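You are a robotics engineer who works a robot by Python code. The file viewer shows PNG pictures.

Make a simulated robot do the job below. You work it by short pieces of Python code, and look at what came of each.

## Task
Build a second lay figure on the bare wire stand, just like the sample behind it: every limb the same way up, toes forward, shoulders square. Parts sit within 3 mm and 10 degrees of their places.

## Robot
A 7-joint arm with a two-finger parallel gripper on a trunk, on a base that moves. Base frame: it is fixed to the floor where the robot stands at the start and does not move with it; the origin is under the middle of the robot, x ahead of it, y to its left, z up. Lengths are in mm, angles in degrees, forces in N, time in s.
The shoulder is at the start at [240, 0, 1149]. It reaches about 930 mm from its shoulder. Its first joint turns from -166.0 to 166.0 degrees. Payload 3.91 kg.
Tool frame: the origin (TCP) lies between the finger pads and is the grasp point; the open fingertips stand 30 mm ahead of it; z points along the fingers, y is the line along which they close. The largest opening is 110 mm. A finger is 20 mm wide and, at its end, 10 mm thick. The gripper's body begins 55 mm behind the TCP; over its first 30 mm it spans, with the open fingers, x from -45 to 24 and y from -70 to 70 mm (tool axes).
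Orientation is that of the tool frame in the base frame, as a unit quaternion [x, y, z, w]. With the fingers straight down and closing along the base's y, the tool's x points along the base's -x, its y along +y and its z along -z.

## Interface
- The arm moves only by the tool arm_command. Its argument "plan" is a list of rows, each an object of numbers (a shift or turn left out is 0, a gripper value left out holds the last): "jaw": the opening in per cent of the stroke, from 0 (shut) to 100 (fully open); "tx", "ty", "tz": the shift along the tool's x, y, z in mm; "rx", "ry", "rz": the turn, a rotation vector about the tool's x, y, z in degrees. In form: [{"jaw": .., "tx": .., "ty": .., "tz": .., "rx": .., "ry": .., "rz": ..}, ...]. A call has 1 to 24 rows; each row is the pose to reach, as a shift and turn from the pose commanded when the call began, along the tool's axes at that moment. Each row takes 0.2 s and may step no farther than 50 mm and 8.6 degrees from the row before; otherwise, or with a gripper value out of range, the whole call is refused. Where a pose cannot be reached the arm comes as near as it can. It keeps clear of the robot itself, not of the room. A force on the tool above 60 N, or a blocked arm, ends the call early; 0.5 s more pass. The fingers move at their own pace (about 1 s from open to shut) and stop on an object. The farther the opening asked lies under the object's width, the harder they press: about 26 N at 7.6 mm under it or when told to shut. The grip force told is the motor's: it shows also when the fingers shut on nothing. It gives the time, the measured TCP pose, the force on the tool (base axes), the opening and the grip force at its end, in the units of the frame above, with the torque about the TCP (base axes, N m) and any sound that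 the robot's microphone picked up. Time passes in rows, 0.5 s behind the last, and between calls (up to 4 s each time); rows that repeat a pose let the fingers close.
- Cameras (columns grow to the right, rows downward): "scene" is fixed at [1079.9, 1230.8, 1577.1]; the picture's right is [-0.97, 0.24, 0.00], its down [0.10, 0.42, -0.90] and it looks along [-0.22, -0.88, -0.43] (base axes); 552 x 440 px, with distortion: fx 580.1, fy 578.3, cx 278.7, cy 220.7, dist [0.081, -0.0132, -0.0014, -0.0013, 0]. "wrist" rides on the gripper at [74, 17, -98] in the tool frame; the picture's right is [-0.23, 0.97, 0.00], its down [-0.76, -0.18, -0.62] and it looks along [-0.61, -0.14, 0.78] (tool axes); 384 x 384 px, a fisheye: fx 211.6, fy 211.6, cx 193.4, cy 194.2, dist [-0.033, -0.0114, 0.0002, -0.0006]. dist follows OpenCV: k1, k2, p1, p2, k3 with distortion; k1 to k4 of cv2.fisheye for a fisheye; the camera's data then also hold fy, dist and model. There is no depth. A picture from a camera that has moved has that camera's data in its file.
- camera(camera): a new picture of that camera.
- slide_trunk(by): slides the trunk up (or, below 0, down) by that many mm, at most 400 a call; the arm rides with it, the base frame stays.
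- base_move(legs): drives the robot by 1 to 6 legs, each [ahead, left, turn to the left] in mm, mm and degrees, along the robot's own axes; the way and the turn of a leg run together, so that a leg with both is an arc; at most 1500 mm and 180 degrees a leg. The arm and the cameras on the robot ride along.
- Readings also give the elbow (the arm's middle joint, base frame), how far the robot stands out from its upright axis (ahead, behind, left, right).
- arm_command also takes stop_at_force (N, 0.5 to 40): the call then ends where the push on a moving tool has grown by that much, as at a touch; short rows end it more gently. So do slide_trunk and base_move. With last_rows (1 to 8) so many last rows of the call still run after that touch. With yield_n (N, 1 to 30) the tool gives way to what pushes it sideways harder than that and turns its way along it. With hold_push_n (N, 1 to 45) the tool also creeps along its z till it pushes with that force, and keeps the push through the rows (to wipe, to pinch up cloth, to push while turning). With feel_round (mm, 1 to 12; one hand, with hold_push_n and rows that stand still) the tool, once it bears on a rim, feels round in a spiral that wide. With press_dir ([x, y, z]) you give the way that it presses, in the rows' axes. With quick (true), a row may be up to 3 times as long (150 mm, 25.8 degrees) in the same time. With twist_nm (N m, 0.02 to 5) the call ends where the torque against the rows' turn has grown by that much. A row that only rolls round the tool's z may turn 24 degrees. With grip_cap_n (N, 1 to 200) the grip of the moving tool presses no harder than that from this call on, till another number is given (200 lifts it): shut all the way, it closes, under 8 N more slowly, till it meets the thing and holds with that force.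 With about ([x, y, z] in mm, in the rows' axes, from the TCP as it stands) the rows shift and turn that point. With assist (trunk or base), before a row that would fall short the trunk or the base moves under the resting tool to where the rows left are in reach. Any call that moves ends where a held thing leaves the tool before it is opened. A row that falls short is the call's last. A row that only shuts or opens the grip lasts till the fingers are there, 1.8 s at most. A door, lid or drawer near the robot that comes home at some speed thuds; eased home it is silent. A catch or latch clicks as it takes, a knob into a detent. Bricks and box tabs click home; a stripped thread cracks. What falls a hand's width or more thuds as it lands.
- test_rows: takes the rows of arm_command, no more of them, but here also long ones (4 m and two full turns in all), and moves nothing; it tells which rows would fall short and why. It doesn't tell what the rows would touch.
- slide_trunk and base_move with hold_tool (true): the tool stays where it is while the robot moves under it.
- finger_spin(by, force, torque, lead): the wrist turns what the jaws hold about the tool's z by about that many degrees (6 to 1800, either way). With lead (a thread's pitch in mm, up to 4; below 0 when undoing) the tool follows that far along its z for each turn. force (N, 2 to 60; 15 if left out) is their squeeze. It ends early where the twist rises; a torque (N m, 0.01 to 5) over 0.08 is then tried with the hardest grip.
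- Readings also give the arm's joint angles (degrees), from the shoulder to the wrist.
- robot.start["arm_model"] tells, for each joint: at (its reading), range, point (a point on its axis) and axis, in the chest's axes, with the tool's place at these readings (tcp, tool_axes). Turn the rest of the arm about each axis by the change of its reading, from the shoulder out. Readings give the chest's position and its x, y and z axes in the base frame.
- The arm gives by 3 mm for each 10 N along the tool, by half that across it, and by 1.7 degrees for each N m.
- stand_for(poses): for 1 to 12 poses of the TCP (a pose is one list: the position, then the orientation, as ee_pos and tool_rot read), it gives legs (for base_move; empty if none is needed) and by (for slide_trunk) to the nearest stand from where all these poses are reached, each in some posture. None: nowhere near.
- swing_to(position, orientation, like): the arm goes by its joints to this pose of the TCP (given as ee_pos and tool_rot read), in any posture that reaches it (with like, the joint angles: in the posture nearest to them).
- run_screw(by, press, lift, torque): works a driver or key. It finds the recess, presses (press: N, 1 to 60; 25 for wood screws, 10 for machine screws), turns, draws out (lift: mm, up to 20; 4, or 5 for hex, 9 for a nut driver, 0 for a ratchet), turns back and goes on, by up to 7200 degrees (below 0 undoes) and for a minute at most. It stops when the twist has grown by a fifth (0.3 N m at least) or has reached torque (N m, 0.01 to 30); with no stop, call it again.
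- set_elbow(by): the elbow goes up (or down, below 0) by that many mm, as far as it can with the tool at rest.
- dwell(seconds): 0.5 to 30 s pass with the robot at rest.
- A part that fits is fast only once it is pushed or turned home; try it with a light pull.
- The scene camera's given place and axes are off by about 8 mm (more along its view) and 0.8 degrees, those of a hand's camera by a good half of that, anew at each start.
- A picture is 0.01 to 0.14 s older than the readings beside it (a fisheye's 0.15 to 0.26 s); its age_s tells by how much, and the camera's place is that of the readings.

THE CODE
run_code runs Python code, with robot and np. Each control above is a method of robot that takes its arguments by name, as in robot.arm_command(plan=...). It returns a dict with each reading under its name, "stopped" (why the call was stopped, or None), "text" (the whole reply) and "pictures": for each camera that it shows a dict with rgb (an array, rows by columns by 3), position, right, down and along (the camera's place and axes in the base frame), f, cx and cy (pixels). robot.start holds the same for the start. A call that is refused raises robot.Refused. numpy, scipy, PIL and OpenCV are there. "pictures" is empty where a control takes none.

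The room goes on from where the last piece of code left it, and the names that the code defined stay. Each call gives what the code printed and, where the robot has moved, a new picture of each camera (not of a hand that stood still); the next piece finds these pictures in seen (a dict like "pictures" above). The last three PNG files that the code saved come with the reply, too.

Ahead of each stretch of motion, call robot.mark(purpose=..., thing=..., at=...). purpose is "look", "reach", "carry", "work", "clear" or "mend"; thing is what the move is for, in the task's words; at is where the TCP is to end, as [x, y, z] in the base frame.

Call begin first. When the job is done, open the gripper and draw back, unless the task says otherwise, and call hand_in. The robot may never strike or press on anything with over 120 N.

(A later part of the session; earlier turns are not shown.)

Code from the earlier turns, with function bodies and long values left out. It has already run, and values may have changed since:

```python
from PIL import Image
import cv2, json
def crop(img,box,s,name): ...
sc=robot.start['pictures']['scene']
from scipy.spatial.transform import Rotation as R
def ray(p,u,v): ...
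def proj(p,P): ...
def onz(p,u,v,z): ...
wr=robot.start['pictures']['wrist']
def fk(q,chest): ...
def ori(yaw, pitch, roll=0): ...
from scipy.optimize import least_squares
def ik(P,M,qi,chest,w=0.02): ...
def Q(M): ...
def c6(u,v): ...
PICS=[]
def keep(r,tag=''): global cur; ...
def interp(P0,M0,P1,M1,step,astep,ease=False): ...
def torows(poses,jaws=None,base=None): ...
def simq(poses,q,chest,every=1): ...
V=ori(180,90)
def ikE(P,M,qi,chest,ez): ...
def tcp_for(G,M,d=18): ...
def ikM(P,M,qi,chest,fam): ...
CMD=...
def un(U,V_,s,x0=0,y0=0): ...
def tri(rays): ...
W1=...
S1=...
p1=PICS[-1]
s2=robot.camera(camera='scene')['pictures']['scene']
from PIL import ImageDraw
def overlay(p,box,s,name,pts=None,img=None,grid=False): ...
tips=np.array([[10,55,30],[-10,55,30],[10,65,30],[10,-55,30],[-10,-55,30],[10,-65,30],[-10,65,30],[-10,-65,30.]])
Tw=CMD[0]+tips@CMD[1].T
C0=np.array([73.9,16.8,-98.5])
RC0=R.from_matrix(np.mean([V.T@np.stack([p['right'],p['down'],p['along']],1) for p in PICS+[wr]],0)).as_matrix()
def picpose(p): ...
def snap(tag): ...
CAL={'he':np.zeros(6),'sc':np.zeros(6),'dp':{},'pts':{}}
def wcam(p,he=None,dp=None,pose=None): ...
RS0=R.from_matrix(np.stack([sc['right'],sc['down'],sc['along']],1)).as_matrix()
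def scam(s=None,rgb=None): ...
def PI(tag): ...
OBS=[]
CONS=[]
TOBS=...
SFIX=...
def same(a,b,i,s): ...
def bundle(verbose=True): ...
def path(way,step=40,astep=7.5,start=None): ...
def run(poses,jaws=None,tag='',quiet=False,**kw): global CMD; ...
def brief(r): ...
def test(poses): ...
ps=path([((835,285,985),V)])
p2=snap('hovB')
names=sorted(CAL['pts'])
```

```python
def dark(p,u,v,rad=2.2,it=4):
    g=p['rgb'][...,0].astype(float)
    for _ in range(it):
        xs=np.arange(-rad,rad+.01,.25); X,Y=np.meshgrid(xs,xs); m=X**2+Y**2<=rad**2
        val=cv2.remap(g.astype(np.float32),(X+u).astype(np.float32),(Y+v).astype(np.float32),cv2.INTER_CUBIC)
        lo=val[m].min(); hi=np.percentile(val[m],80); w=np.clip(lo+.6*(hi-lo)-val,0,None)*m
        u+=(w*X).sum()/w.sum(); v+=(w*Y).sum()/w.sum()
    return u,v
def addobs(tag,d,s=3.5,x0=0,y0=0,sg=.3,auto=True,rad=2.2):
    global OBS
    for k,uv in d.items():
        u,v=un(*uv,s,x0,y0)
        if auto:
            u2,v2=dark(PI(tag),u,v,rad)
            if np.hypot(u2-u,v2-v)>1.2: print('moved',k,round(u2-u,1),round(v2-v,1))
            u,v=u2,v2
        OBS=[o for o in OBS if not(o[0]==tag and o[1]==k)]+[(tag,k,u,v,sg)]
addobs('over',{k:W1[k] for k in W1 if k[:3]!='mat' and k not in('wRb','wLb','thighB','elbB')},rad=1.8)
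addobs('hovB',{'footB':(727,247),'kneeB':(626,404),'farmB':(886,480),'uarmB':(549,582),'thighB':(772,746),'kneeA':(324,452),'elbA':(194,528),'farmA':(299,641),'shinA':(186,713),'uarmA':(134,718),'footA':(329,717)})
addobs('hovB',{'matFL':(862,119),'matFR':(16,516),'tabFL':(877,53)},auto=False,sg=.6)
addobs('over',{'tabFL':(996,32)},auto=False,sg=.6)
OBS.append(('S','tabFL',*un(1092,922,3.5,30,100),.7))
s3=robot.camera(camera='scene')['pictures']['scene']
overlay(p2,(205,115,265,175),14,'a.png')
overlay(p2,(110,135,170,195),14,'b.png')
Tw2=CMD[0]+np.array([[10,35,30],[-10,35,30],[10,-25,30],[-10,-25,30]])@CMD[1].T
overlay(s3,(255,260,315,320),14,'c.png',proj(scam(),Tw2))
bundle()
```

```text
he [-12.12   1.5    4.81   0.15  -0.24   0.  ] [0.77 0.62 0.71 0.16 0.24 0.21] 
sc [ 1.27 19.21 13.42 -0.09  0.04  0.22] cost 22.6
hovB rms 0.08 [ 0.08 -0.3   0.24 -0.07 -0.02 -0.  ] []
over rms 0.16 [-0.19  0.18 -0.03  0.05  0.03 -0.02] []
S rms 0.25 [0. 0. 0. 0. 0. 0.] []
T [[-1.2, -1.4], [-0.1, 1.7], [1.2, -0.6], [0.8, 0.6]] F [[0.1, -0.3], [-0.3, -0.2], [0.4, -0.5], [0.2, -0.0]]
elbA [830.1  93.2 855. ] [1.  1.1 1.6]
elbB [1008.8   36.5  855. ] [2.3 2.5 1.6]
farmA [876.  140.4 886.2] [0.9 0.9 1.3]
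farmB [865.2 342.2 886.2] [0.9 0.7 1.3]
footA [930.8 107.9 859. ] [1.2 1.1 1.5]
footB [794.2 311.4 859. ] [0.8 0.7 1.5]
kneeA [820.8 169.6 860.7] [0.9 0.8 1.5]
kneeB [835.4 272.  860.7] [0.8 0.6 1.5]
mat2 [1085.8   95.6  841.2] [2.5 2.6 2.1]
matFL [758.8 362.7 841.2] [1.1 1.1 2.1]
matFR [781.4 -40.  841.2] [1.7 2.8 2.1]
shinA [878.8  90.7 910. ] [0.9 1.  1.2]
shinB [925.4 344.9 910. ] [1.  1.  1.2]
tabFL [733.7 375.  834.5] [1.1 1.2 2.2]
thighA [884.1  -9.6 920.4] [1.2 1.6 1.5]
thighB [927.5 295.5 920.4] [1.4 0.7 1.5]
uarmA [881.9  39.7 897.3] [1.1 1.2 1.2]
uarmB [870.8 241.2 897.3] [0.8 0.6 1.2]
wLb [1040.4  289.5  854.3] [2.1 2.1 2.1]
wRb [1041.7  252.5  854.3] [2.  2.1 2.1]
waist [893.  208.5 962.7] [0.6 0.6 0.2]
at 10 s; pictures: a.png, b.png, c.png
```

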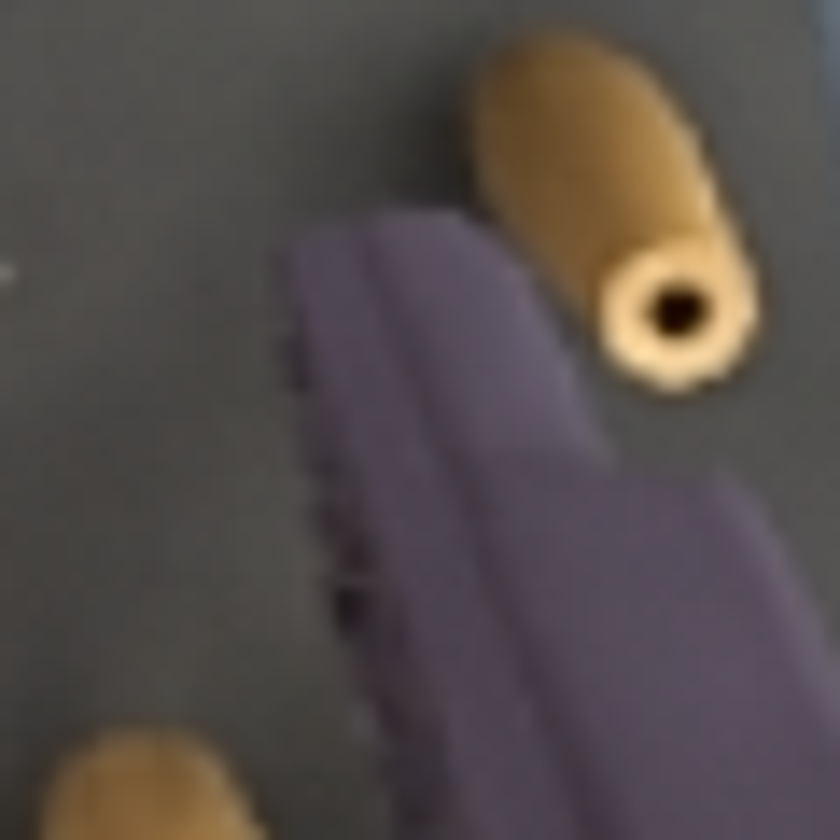

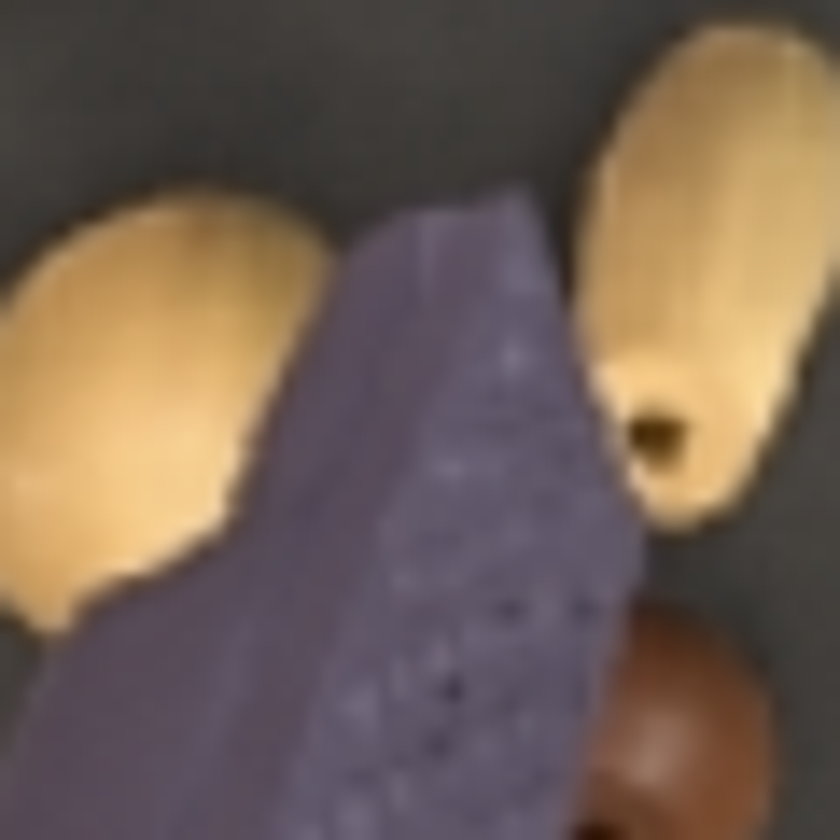

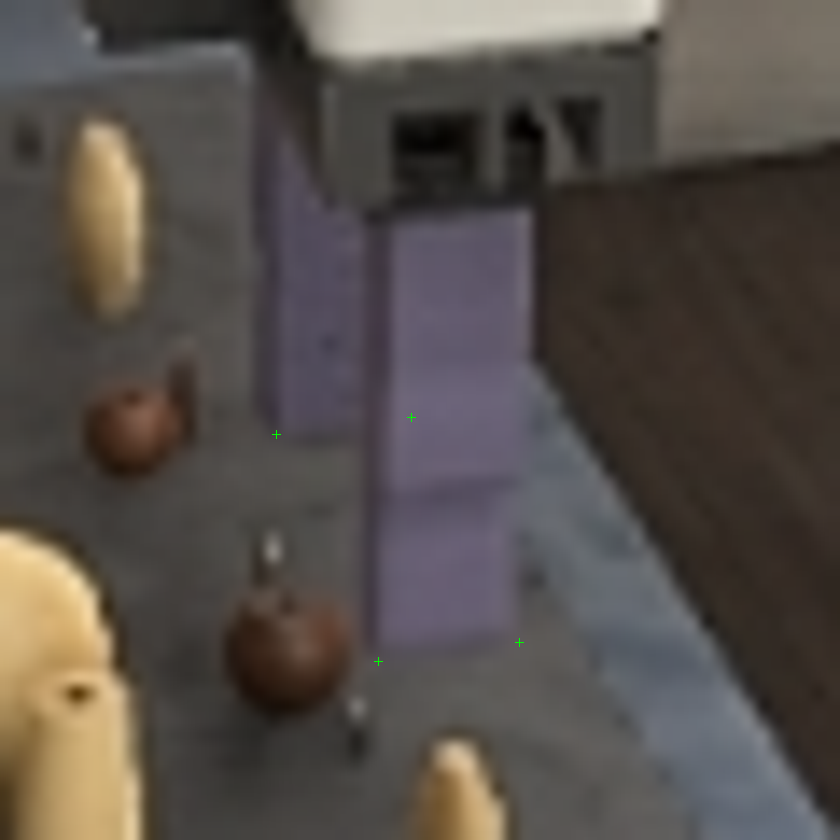

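```python
OBS=[o for o in OBS if o[1]!='waist']; CAL['pts'].pop('waist',None)
def ortho(c,z,xr,yr,s,name=None,pts=None,step=10):
    # plan view on height z: picture up = +x, left = +y
    xs=np.arange(xr[1],xr[0],-1/s); ys=np.arange(yr[1],yr[0],-1/s); Y,X=np.meshgrid(ys,xs)
    uv=proj(c,np.stack([X.ravel(),Y.ravel(),np.full(X.size,z)],1)).astype(np.float32)
    im=cv2.remap(c['rgb'],uv[:,0].reshape(X.shape),uv[:,1].reshape(X.shape),cv2.INTER_CUBIC)
    I=Image.fromarray(im); d=ImageDraw.Draw(I)
    for x in np.arange(np.ceil(xr[0]/step)*step,xr[1],step):
        d.text((2,(xr[1]-x)*s-5),str(int(x)),fill=(0,255,255))
        for y in np.arange(np.ceil(yr[0]/step)*step,yr[1],step): d.ellipse([(yr[1]-y)*s-1,(xr[1]-x)*s-1,(yr[1]-y)*s+1,(xr[1]-x)*s+1],fill=(0,255,255))
    for y in np.arange(np.ceil(yr[0]/step)*step,yr[1],step): d.text(((yr[1]-y)*s-9,2),str(int(y)),fill=(0,255,255))
    if pts is not None:
        for x,y in pts: U,W=(yr[1]-y)*s,(xr[1]-x)*s; d.line([U-6,W,U+6,W],fill=(0,255,0)); d.line([U,W-6,U,W+6],fill=(0,255,0))
    if name: I.save(name)
    return I
ortho(wcam(p2),851,(770,850),(260,350),10,'a.png')
ortho(wcam(p1),851,(900,980),(65,155),10,'b.png')
for a,b in [((873,159),(659,301)),((969,148),(821,262)),((900,272),(713,469)),((659,203),(372,405)),((555,235),(265,457))]:
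    print(tri([ray(wcam(p1),*un(*a,3.5)),ray(wcam(p2),*un(*b,3.5))]))
overlay(s3,(280,325,320,360),20,'c.png')
```

```text
(array([807.57718166, 288.50575439, 851.47257959]), [0.1, 0.1])
(array([804.2600084 , 338.69696874, 849.83332619]), [0.5, 0.5])
(array([866.81430018, 292.05393099, 850.51640552]), [0.4, 0.4])
(array([813.74192694, 187.33067067, 849.2871633 ]), [0.1, 0.1])
(array([816.55656408, 137.40018031, 849.47571407]), [0.1, 0.1])
at 10 s; pictures: a.png, b.png, c.png
```

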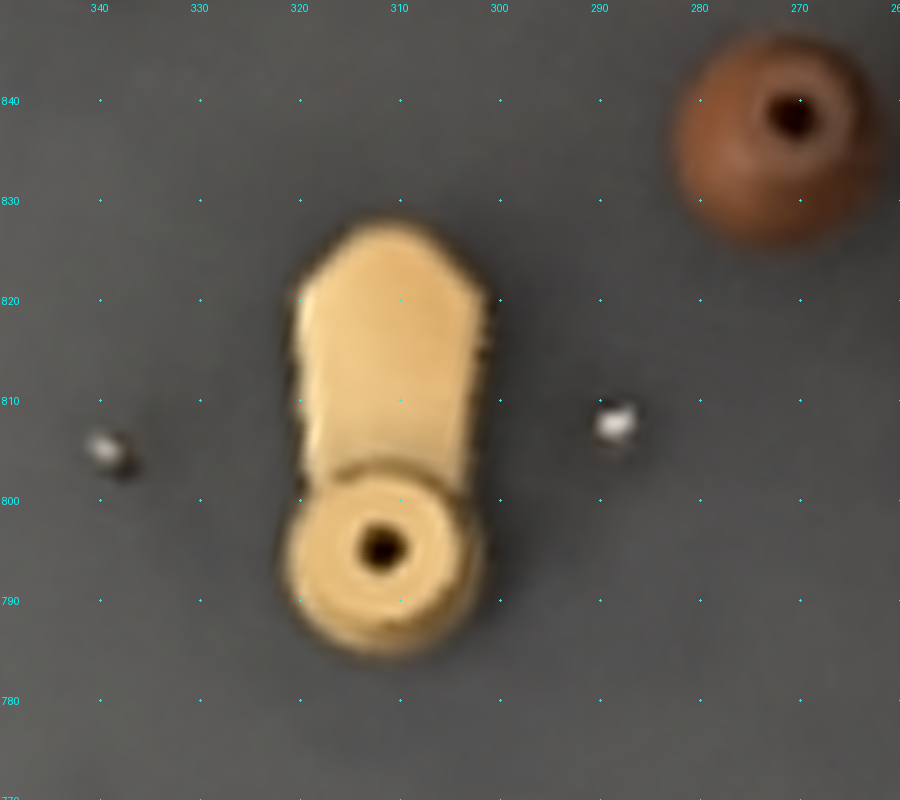

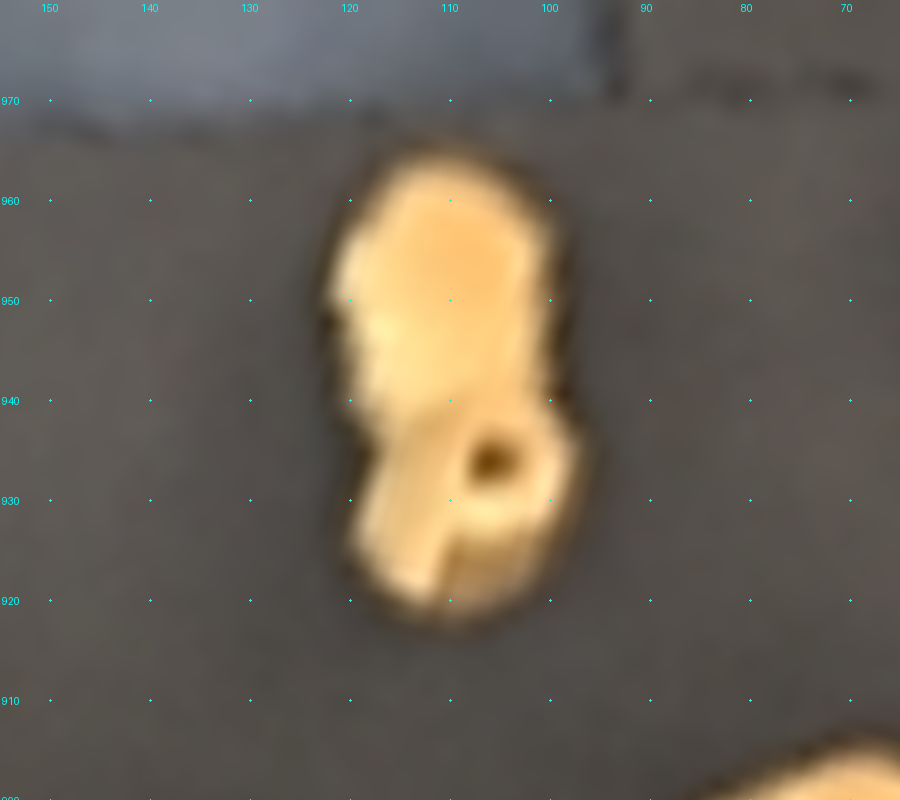

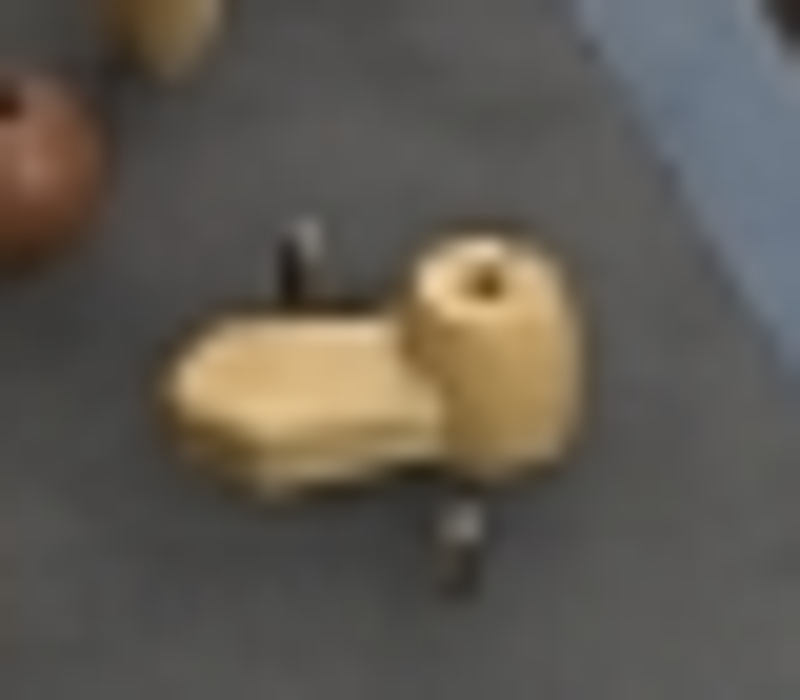

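```python
robot.mark(purpose='reach',thing='foot',at=[791,311.4,874])
run(path([((791,311.4,915),V),((791,311.4,900),V,15)]),jaws=30)
p3=snap('preB')
names=sorted(CAL['pts']); overlay(p3,(0,0,384,260),3.5,'a.png',proj(wcam(p3),[CAL['pts'][n_] for n_ in names]))
s4=robot.camera(camera='scene')['pictures']['scene']
overlay(s4,(275,305,335,365),14,'c.png',proj(scam(),CMD[0]+np.array([[10,25,30],[-10,25,30],[10,-15,30],[-10,-15,30]])@CMD[1].T))
```

```text
t 11.7 ee [790.5, 311.5, 899.2] err [-0.5  0.1 -0.8] [-0.  -0.1  0. ] F [1.1, -0.4, 0.0] [0.0, -0.01, 0.0] jaw 29.9 0.1 q [-105, 88, 96, 117, 94, 85, 167] elb [435.0, 360.0, 1136.0] chest [390.8, 0.2, 1149.5] ["joints allow a turn about the tool's z of: [0.0, -340.0]"]
at 12 s; pictures: scene, wrist, a.png, c.png
```

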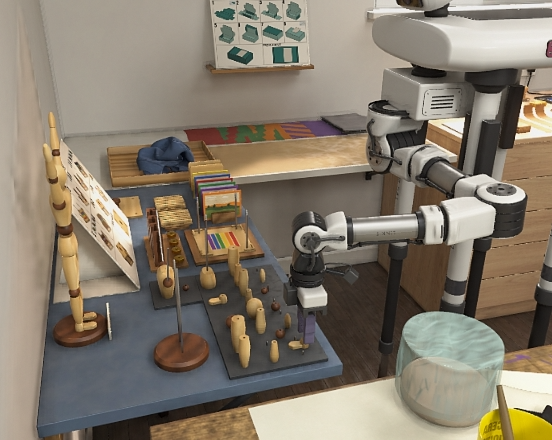

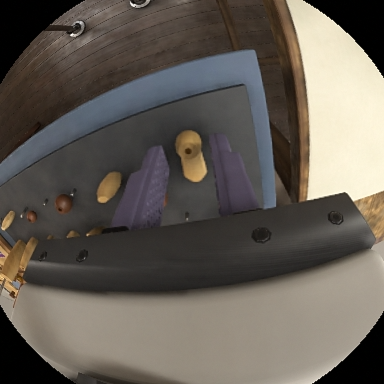

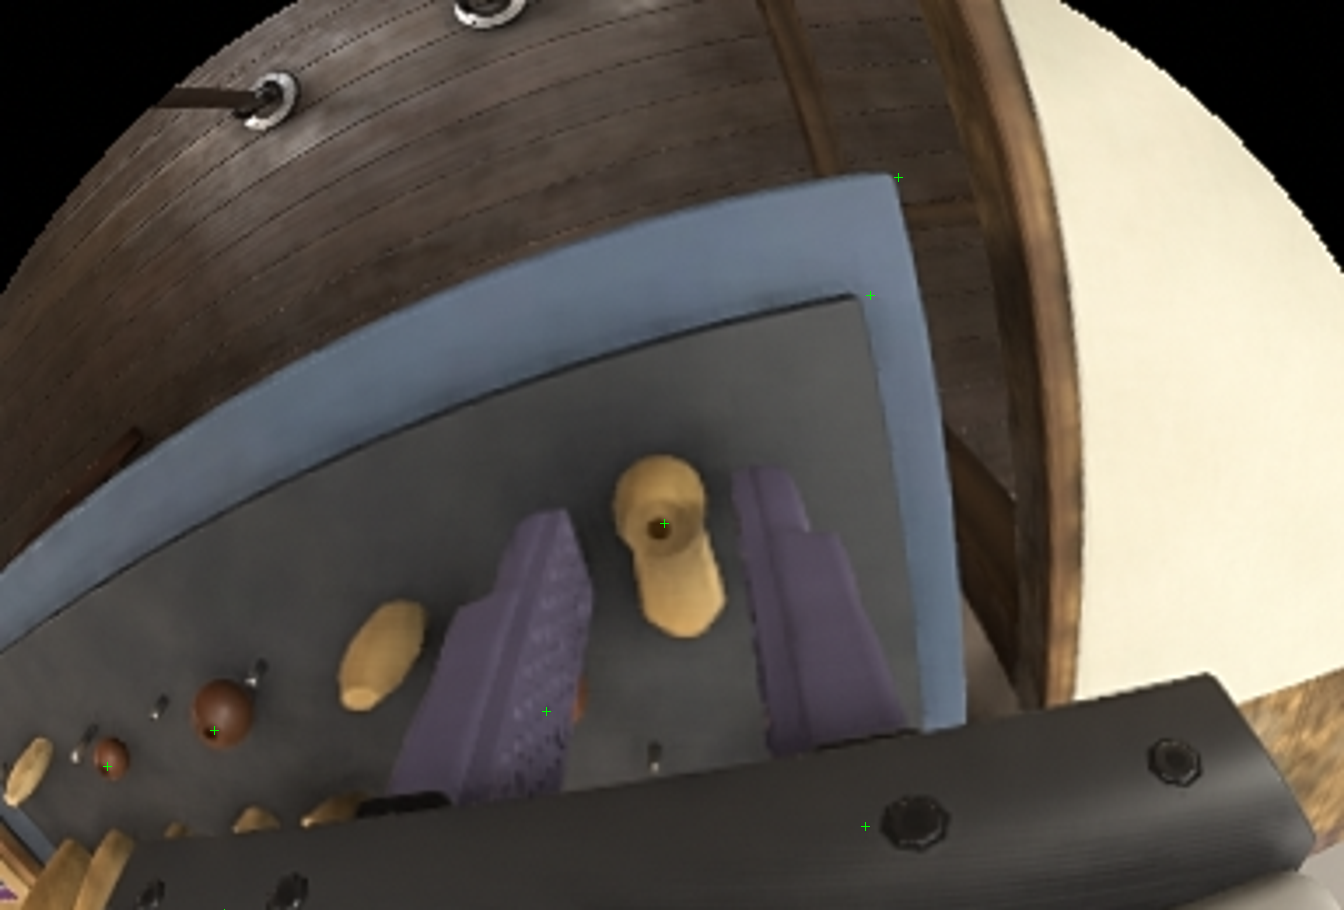

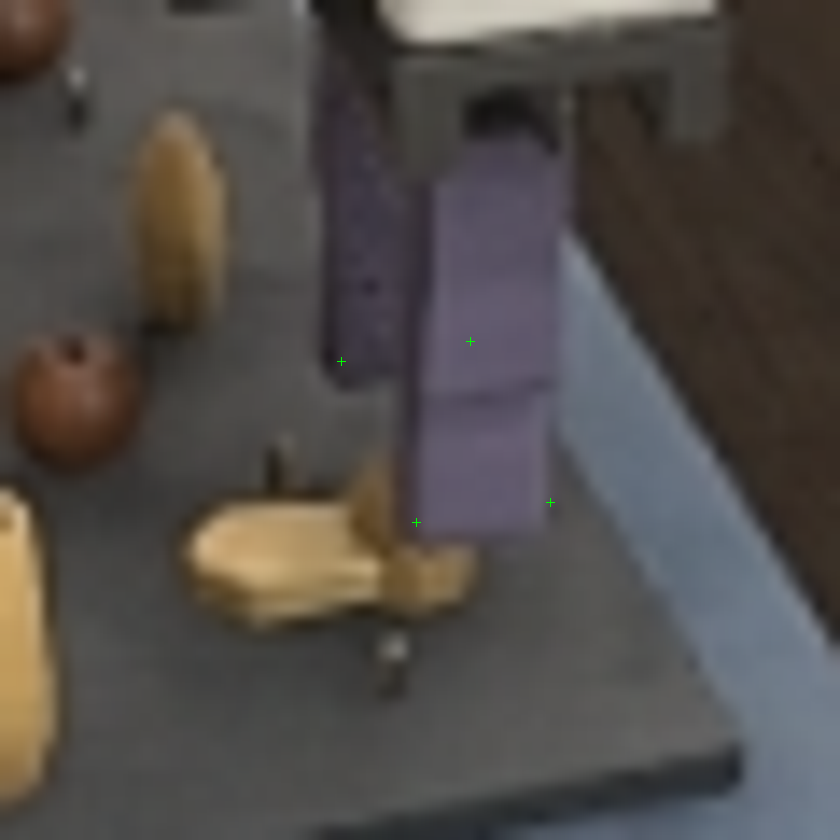

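```python
addobs('preB',{'footB':(658,529),'kneeA':(213,735)})
addobs('preB',{'matFL':(860,297),'tabFL':(893,177)},auto=False,sg=.7)
# finger corners: (sx, y, u, v, sigma); tip length and half width are fitted
TOBS=[(1,55,*un(283,292,14,250,105),.7),(-1,55,*un(290,625,14,250,105),.7),(1,-55,*un(398,268,14,80,140),.7),(-1,-55,*un(556,565,14,80,140),.7),
 (1,25,*un(285,225,14,205,115),.7),(1,-25,*un(528,185,14,110,135),.7),(-1,-25,*un(650,535,14,110,135),.7),(1,15,*un(732,472,3.5),.7),(1,-15,*un(565,508,3.5),.7),(-1,-15,*un(593,592,3.5),.7)]
SFIX=[]
for tag,x0,y0,L in [('over',230,185,[(1,65,492,672),(-1,65,358,686),(1,-55,316,340),(-1,-55,192,346)]),('hovB',255,260,[(1,35,513,635),(-1,35,378,652),(-1,-25,280,445)]),('preB',275,305,[(1,25,545,535),(-1,25,414,548),(-1,-15,342,390)])]:
    for sx,y,U,W in L: SFIX.append((tag,sx,y,*un(U,W,14,x0,y0),.6))
CAL['ex']=np.array([30.,9.5,0,0,0,0])
_wcam=wcam; _scam=scam
def wcam(p,he=None,dp=None,pose=None,ex=None):
    c=_wcam(p,he,dp,pose); ex=CAL['ex'] if ex is None else ex
    c['f']=c['f']*(1+ex[2]/100); c['fy']=c['fy']*(1+ex[2]/100); c['cx']=c['cx']+ex[4]; c['cy']=c['cy']+ex[5]; return c
def scam(s=None,rgb=None,ex=None):
    c=_scam(s,rgb); ex=CAL['ex'] if ex is None else ex
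    c['f']=c['f']*(1+ex[3]/100); c['fy']=c['fy']*(1+ex[3]/100); return c
PRI={'dp':np.array([.4,.4,.4,.1,.1,.1]),'ex':np.array([4,1,.5,.5,.5,.5])}
def bundle(verbose=True,show=None):
    names=sorted({o[1] for o in OBS}); tags=sorted({o[0] for o in OBS if o[0]!='S'}|{o[0] for o in SFIX})
    for nme in names:
        if nme not in CAL['pts']:
            rr=[ray(scam() if o[0]=='S' else wcam(PI(o[0])),o[2],o[3]) for o in OBS if o[1]==nme]
            CAL['pts'][nme]=tri(rr)[0] if len(rr)>1 else rr[0][0]+rr[0][1]*200
    x0=np.r_[CAL['he'],CAL['sc'],CAL['ex'],np.concatenate([CAL['dp'].get(t,np.zeros(6)) for t in tags]),np.concatenate([CAL['pts'][n_] for n_ in names])]
    grp={t:[o for o in OBS if o[0]==t] for t in tags+['S']}; ni={n_:i for i,n_ in enumerate(names)}; o0=18+6*len(tags)
    G={t:(np.array([ni[o[1]] for o in g],int),np.array([o[2:4] for o in g]),np.array([o[4] for o in g])[:,None]) for t,g in grp.items() if g}
    def f(x,det=False):
        he=x[:6]; s=x[6:12]; ex=x[12:18]; D=x[18:o0].reshape(-1,6); X=x[o0:].reshape(-1,3); out=[]; dd={}; cs={}
        for i,t in enumerate(tags+['S']):
            c=cs[t]=scam(s,ex=ex) if t=='S' else wcam(PI(t),he,D[i],ex=ex)
            if t in G: e=proj(c,X[G[t][0]])-G[t][1]; dd[t]=e; out.append((e/G[t][2]).ravel())
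        c=wcam(p1,he,pose=(np.zeros(3),np.eye(3)),ex=ex); e=proj(c,[(o[0]*ex[1],o[1],ex[0]) for o in TOBS])-np.array([o[2:4] for o in TOBS]); dd['T']=e; out.append((e/np.array([o[4] for o in TOBS])[:,None]).ravel())
        e=proj(cs['S'],[cs[o[0]]['P']+cs[o[0]]['M']@np.array([o[1]*10,o[2],ex[0]]) for o in SFIX])-np.array([o[3:5] for o in SFIX]); dd['F']=e; out.append((e/np.array([o[5] for o in SFIX])[:,None]).ravel())
        Xd={n_:X[i] for n_,i in ni.items()}
        for cf in CONS: out.append(np.array(cf(Xd)))
        out+=[he/np.array([4,4,4,.45,.45,.45]),s/np.array([8,12,8,.8,.8,.8]),(ex-[30,9.5,0,0,0,0])/PRI['ex'],(D/PRI['dp']).ravel(),(x[o0:]-x0[o0:])/300]
        return dd if det else np.concatenate(out)
    r=least_squares(f,x0,loss='soft_l1',f_scale=2,max_nfev=25); x=r.x
    CAL['he']=x[:6]; CAL['sc']=x[6:12]; CAL['ex']=x[12:18]; cov=np.linalg.pinv(r.jac.T@r.jac); sd=np.sqrt(np.diag(cov))
    for i,t in enumerate(tags): CAL['dp'][t]=x[18+6*i:24+6*i]
    CAL['sd']={}
    for n_,i in ni.items(): CAL['pts'][n_]=x[o0+3*i:o0+3*i+3]; CAL['sd'][n_]=sd[o0+3*i:o0+3*i+3]
    dd=f(x,True)
    print('he',x[:6].round(2),sd[:6].round(2),'\nsc',x[6:12].round(2),'ex',x[12:18].round(2),sd[12:18].round(2),'cost',round(r.cost,1))
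    for t in tags+['S']:
        if t not in dd: continue
        bad=[(o[1],e.round(1).tolist()) for o,e in zip(grp[t],dd[t]) if np.linalg.norm(e)>2*o[4]]
        print(t,'rms',np.sqrt((dd[t]**2).mean()).round(2),CAL['dp'].get(t,np.zeros(6)).round(2),bad)
    if verbose: print('T',dd['T'].round(1).tolist(),'F',dd['F'].round(1).tolist())
    for n_ in (names if verbose else show or []): print(n_,CAL['pts'][n_].round(1),CAL['sd'][n_].round(1))
bundle()
```

```text
he [-12.99   1.59   4.1    0.28  -0.17  -0.06] [0.62 0.51 3.05 0.19 0.23 0.2 ] 
sc [-0.71  6.24  6.13 -0.15  0.38  0.36] ex [ 2.798e+01  9.480e+00 -3.200e-01 -2.000e-01  1.000e-02 -1.300e-01] [3.02 0.2  0.33 0.46 0.47 0.47] cost 34.8
hovB rms 0.19 [ 0.07 -0.8   0.37 -0.17 -0.04 -0.  ] []
over rms 0.19 [-0.17  0.48 -0.22  0.1   0.05  0.  ] []
preB rms 0.28 [ 0.1   0.15 -0.14  0.   -0.01  0.  ] []
S rms 0.26 [0. 0. 0. 0. 0. 0.] []
T [[-0.6, -0.8], [0.4, 1.2], [0.9, -0.2], [0.0, -0.0], [-1.4, 1.1], [0.2, 0.2], [0.4, -1.3], [-1.0, 0.1], [0.7, -0.3], [1.0, -0.2]] F [[0.3, 0.0], [-0.2, 0.1], [0.5, -0.4], [0.2, 0.1], [-0.1, -0.3], [-0.4, -0.2], [-0.5, -1.5], [0.5, -0.4], [0.2, 0.1], [-0.0, -0.4]]
elbA [829.9  94.  859.5] [0.9 1.  3.3]
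elbB [1007.    38.3  859.5] [2.1 2.4 3.3]
farmA [875.5 141.  890.2] [0.8 0.8 3.2]
farmB [864.2 340.8 890.2] [0.6 0.6 3.2]
footA [929.5 109.2 864.1] [1.  1.  3.2]
footB [794.4 310.3 864.2] [0.5 0.4 3.2]
kneeA [820.6 169.8 864.9] [0.7 0.7 3.2]
kneeB [835.  271.4 864.9] [0.6 0.5 3.2]
mat2 [1082.9   97.3  845.8] [2.2 2.5 3.5]
matFL [758.9 360.1 845.9] [0.7 0.7 3.5]
matFR [781.6 -39.1 845.9] [1.7 2.6 3.5]
shinA [878.4  91.6 913.8] [0.8 0.9 3.2]
shinB [924.1 343.8 913.8] [0.7 0.9 3.2]
tabFL [734.1 372.6 839.9] [0.7 0.8 3.5]
thighA [883.9  -8.5 923.6] [1.1 1.6 3.3]
thighB [926.1 295.  923.6] [1.2 0.6 3.3]
uarmA [881.5  40.8 901.2] [1.  1.2 3.2]
uarmB [870.1 241.1 901.1] [0.6 0.5 3.2]
wLb [1037.7  289.2  858.4] [1.8 2.1 3.6]
wRb [1039.2  252.5  858.4] [1.8 2.  3.6]
at 12 s; pictures: none, as the robot has not moved
```

```python
run(path([((792,310.4,879),V,8)]),stop_at_force=6)
run([tuple(CMD)],jaws=0,grip_cap_n=18)
p4=snap('gripB')
overlay(p4,(140,110,240,210),9,'a.png')
```

```text
t 13.0 ee [793.3, 310.8, 879.7] err [1.3 0.4 0.7] [-0.  -0.1  0. ] F [-0.6, 0.3, 0.3] [0.01, -0.03, 0.01] jaw 29.9 0.1 q [-104, 87, 98, 117, 96, 84, 167] elb [436.0, 357.0, 1127.0] chest [390.8, 0.2, 1149.4] ["joints allow a turn about the tool's z of: [0.0, -340.0]"]
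t 14.0 ee [793.2, 310.8, 879.5] err [1.2 0.4 0.5] [-0.  -0.1  0. ] F [0.3, 0.7, -0.3] [-0.02, 0.01, -0.01] jaw 18.5 16.8 q [-104, 87, 98, 117, 96, 84, 167] elb [436.0, 357.0, 1127.0] chest [390.8, 0.2, 1149.4] ['mean force: [-0.09, 0.14, -0.12]', "joints allow a turn about the tool's z of: [0.0, -340.0]"]
at 14 s; pictures: scene, wrist, a.png
```

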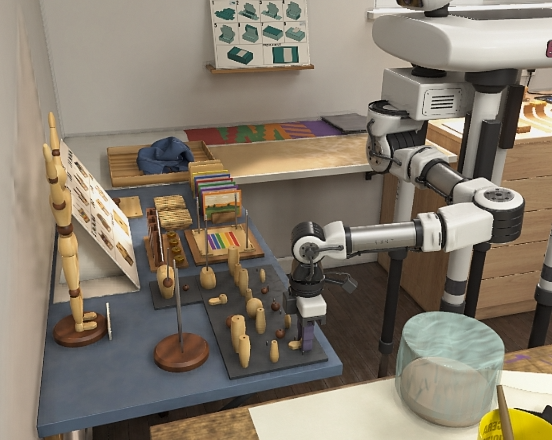

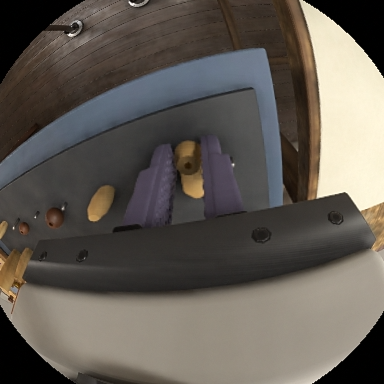

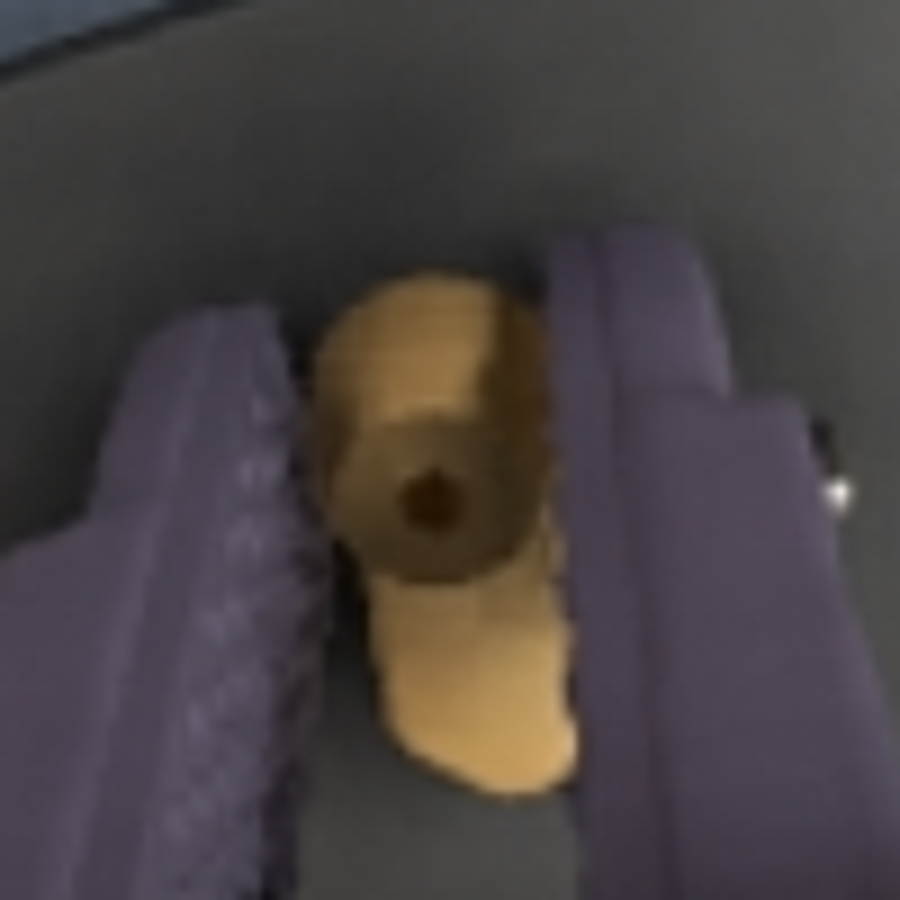

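```python
def runq(poses,jaws=None,**kw): return run(poses,jaws,**kw)
def yawpath(P0,P1,y0,y1,pitch0,pitch1=None,n=None,d=0):
    pitch1=pitch0 if pitch1 is None else pitch1; P0=np.array(P0,float); P1=np.array(P1,float)
    if n is None: n=int(np.ceil(max(np.hypot(y1-y0,pitch1-pitch0)/8.2,np.linalg.norm(P1-P0)/42,1)))
    out=[]
    for i in range(1,n+1):
        t=i/n; M=ori(y0+(y1-y0)*t,pitch0+(pitch1-pitch0)*t); out.append((P0+(P1-P0)*t-M[:,2]*d,M))
    return out
ps=path([((792,310.4,899),V,10)])+yawpath((792,310.4,899),(784,266,899),180,315,90)
test(ps)
robot.mark(purpose='carry',thing='foot',at=[784,266,879])
run(ps)
p5=snap('rotB')
names=sorted(CAL['pts']); overlay(p5,(0,0,384,260),3.5,'a.png',proj(wcam(p5),[CAL['pts'][n_] for n_ in names]))
s5=robot.camera(camera='scene')['pictures']['scene']
```

```text
every row is in reach
t 18.3 ee [784.7, 265.4, 898.1] err [ 0.7 -0.6 -0.9] [ 0.1 -0.  -0. ] F [-0.1, 0.0, -1.0] [0.02, 0.03, 0.0] jaw 18.5 17.1 q [-105, 83, 94, 124, 98, 91, 25] elb [434.0, 353.0, 1103.0] chest [390.4, -0.1, 1145.6] ["joints allow a turn about the tool's z of: [140.0, -200.0]"]
at 18 s; pictures: scene, wrist, a.png
```

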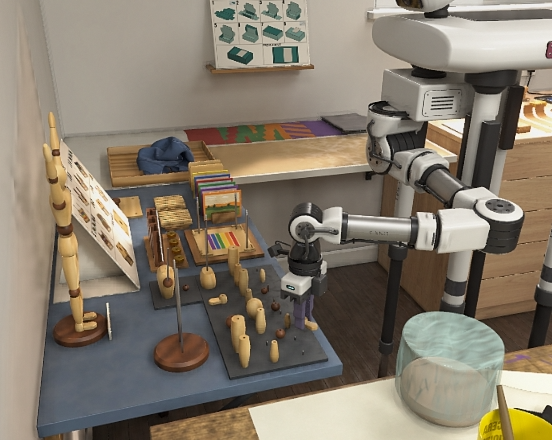

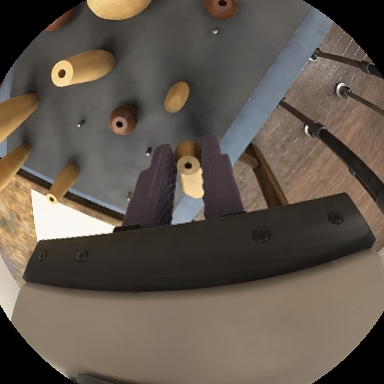

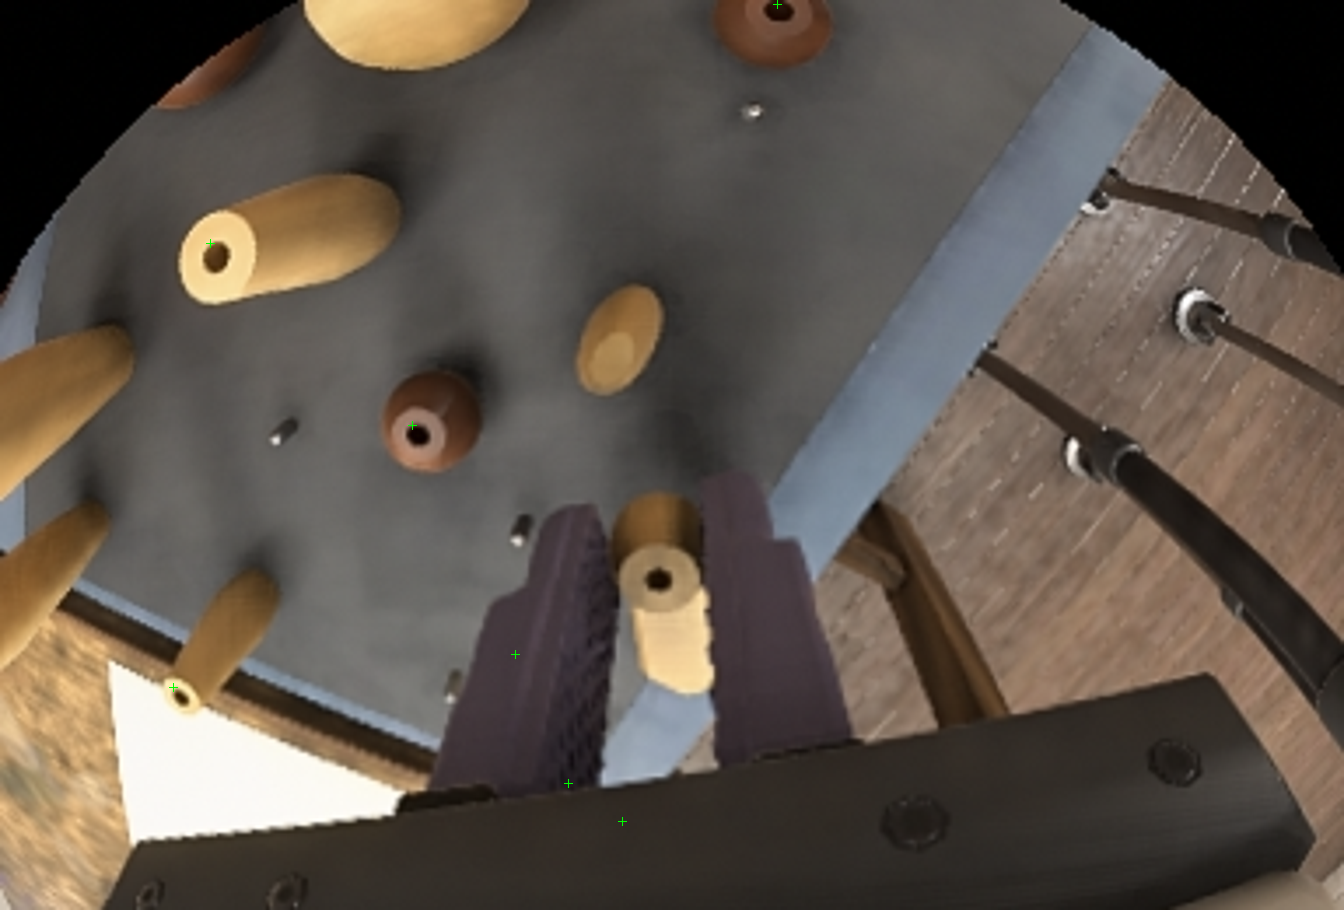

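```python
addobs('rotB',{'uarmB':(216,257),'kneeB':(418,434),'farmB':(181,696),'kneeA':(779,10)},rad=4)
addobs('rotB',{'farmB':(181,696)},rad=2.5)
addobs('gripB',{'footB':(432,500)},s=9,x0=140,y0=110,rad=5)
bundle(False,['footB','footA','matFL','wRb','wLb'])
robot.mark(purpose='carry',thing='foot',at=[784,266,879.3])
run(path([((784,266,879.3),CMD[1],8)]),stop_at_force=5)
```

```text
moved kneeA 0.2 -3.9
he [-12.27   1.76   3.65   0.29  -0.22  -0.06] [0.6  0.49 3.   0.18 0.22 0.2 ] 
sc [-2.18  6.81  4.25 -0.25  0.38  0.41] ex [27.83  9.59 -0.33 -0.16  0.04 -0.47] [2.98 0.2  0.3  0.45 0.47 0.53] cost 64.2
gripB rms 0.06 [-0.08 -0.24 -0.   -0.    0.   -0.  ] []
hovB rms 0.22 [-0.19 -0.51  0.32 -0.19 -0.02  0.05] []
over rms 0.25 [-0.45  0.68 -0.1   0.13  0.1   0.06] [('uarmB', [0.3, -0.7]), ('kneeA', [-0.3, 0.7])]
preB rms 0.28 [ 0.1   0.26 -0.01 -0.01 -0.01  0.03] []
rotB rms 0.88 [ 0.79 -0.11 -0.2   0.03  0.02 -0.21] [('kneeA', [0.1, 2.4])]
S rms 0.26 [0. 0. 0. 0. 0. 0.] []
footB [793.9 310.5 865.1] [0.4 0.3 3.1]
footA [929.1 109.4 865. ] [0.9 0.9 3.1]
matFL [758.4 360.2 846.7] [0.6 0.7 3.4]
wRb [1038.6  252.9  859.3] [1.7 2.  3.5]
wLb [1037.1  289.6  859.3] [1.7 2.  3.5]
t 19.4 ee [783.9, 265.9, 879.5] err [-0.1 -0.1  0.2] [ 0.1 -0.  -0.2] F [0.0, -0.1, -0.3] [0.04, 0.03, 0.01] jaw 18.5 17.4 q [-105, 82, 96, 124, 100, 90, 26] elb [431.0, 353.0, 1096.0] chest [390.5, -0.1, 1145.5] ["joints allow a turn about the tool's z of: [140.0, -200.0]"]
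at 19 s; pictures: scene, wrist
```

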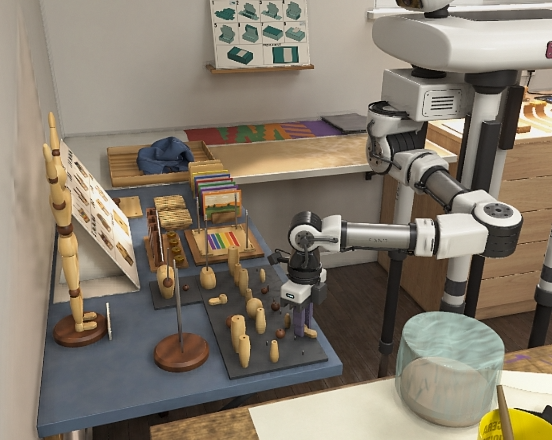

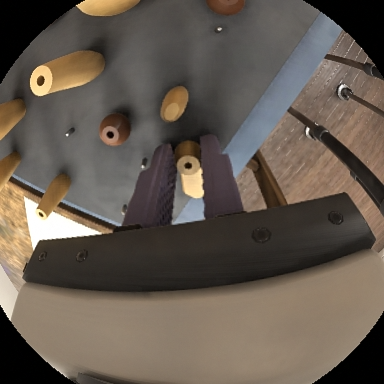

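```python
addobs('rotB',{'kneeA':(779,10)},auto=False,sg=.6)
PRI['ex'][0]=1.0
p6=snap('setB')
addobs('setB',{'uarmB':(41,81.5),'kneeB':(111,133),'farmB':(42.5,213.5)},s=1,rad=3.5)
addobs('setB',{'farmB':(42.5,213.5)},s=1,rad=2.5)
bundle(False,['footB','footA','matFL','wRb','wLb'])
def ony(c,u,v,y):
    o,d=ray(c,u,v); return o+d*(y-o[1])/d[1]
P_,M_=wcam(p1)['P'],wcam(p1)['M']
for uv,y in [((458,430),27),((500,375),27),((455,335),27),((410,380),20),((305,345),10),((300,290),0),((92,300),0),((295,420),0),((305,470),70),((305,600),70),((165,610),70),((60,440),20),((75,555),20),((275,785),45+28),((275,660),73)]:
    X=ony(scam(),*un(*uv,6,220,90),P_[1]+y); print(uv,(M_.T@(X-P_)).round())
```

```text
moved kneeB -1.0 1.3
moved farmB -1.9 0.7
moved farmB -1.9 0.7
he [-12.     1.73   4.44   0.2   -0.14  -0.06] [0.59 0.48 1.17 0.17 0.21 0.2 ] 
sc [ 0.72  6.67  2.81 -0.2   0.5   0.32] ex [29.81  9.65 -0.04 -0.14  0.1  -0.12] [0.98 0.21 0.28 0.45 0.47 0.46] cost 48.4
gripB rms 0.06 [-0.23 -0.09 -0.12 -0.    0.   -0.  ] []
hovB rms 0.19 [-0.17 -0.48  0.24 -0.2  -0.03  0.01] []
over rms 0.2 [-0.37  0.59 -0.25  0.12  0.08  0.03] []
preB rms 0.27 [-0.02  0.36 -0.15  0.02 -0.    0.01] []
rotB rms 0.28 [ 0.33 -0.18 -0.28  0.01  0.02 -0.14] []
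setB rms 0.16 [ 0.51 -0.13  0.71 -0.01 -0.03  0.04] []
S rms 0.27 [0. 0. 0. 0. 0. 0.] []
footB [793.5 310.7 863.3] [0.4 0.3 1.2]
footA [928.4 109.9 863.1] [0.9 0.9 1.2]
matFL [758.1 360.7 844.6] [0.6 0.7 1.8]
wRb [1038.3  253.1  856.9] [1.7 2.  2. ]
wLb [1036.9  289.8  856.9] [1.7 2.  2. ]
(458, 430) [ 81.  27. -99.]
(500, 375) [  94.   27. -116.]
(455, 335) [  79.   27. -131.]
(410, 380) [  66.   20. -115.]
(305, 345) [  34.   10. -126.]
(300, 290) [  35.    0. -141.]
(92, 300) [ -33.    0. -142.]
(295, 420) [ 33.   0. -97.]
(305, 470) [  20.   70. -105.]
(305, 600) [ 20.  70. -62.]
(165, 610) [-25.  70. -62.]
(60, 440) [ -48.   20. -103.]
(75, 555) [-44.  20. -64.]
(275, 785) [ 9. 73. -0.]
(275, 660) [  9.  73. -44.]
at 19 s; pictures: none, as the robot has not moved
```

```python
def tcp(G,M,d=22): return np.array(G,float)-M[:,2]*d
Gf=np.array([783.4,266.6,857.3])
ps=[tuple(CMD)]+yawpath(Gf+[0,0,5],Gf+[0,0,7],315,315,90,45,d=22)
test(ps)
robot.mark(purpose='reach',thing='foot',at=tcp(Gf+[0,0,2.5],ori(-45,45)).tolist())
run(ps[:1],jaws=31,quiet=True)
run(ps[1:])
p7=snap('tiltB')
names=sorted(CAL['pts']); overlay(p7,(0,0,384,260),3.5,'a.png',proj(wcam(p7),[CAL['pts'][n_] for n_ in names]))
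s7=robot.camera(camera='scene')['pictures']['scene']
overlay(s7,(275,285,345,355),12,'c.png')
```

```text
would fall short: row 6 (row 6: the arm would meet the robot's body; short by 3.0 mm and 7.0 degrees; another posture of the arm reaches the last pose; with assist the robot looks for a place from which the rows are in reach)
t 22.6 ee [775.4, 274.4, 881.2] err [ 3.  -3.2  1.3] [10.1 10.2 -0. ] F [-0.1, 0.5, 0.5] [0.0, 0.03, 0.01] jaw 30.4 0.0 q [-117, 94, 107, 121, 70, 52, 53] elb [355.0, 335.0, 1163.0] chest [391.2, -0.6, 1149.1] ["out of reach, approached as far as the arm can: row 5 (row 5: the arm would meet the robot's body; short by 3.0 mm and 7.0 degrees)", "joints allow a turn about the tool's z of: [0.0, -120.0]"]
at 23 s; pictures: scene, wrist, a.png, c.png
```

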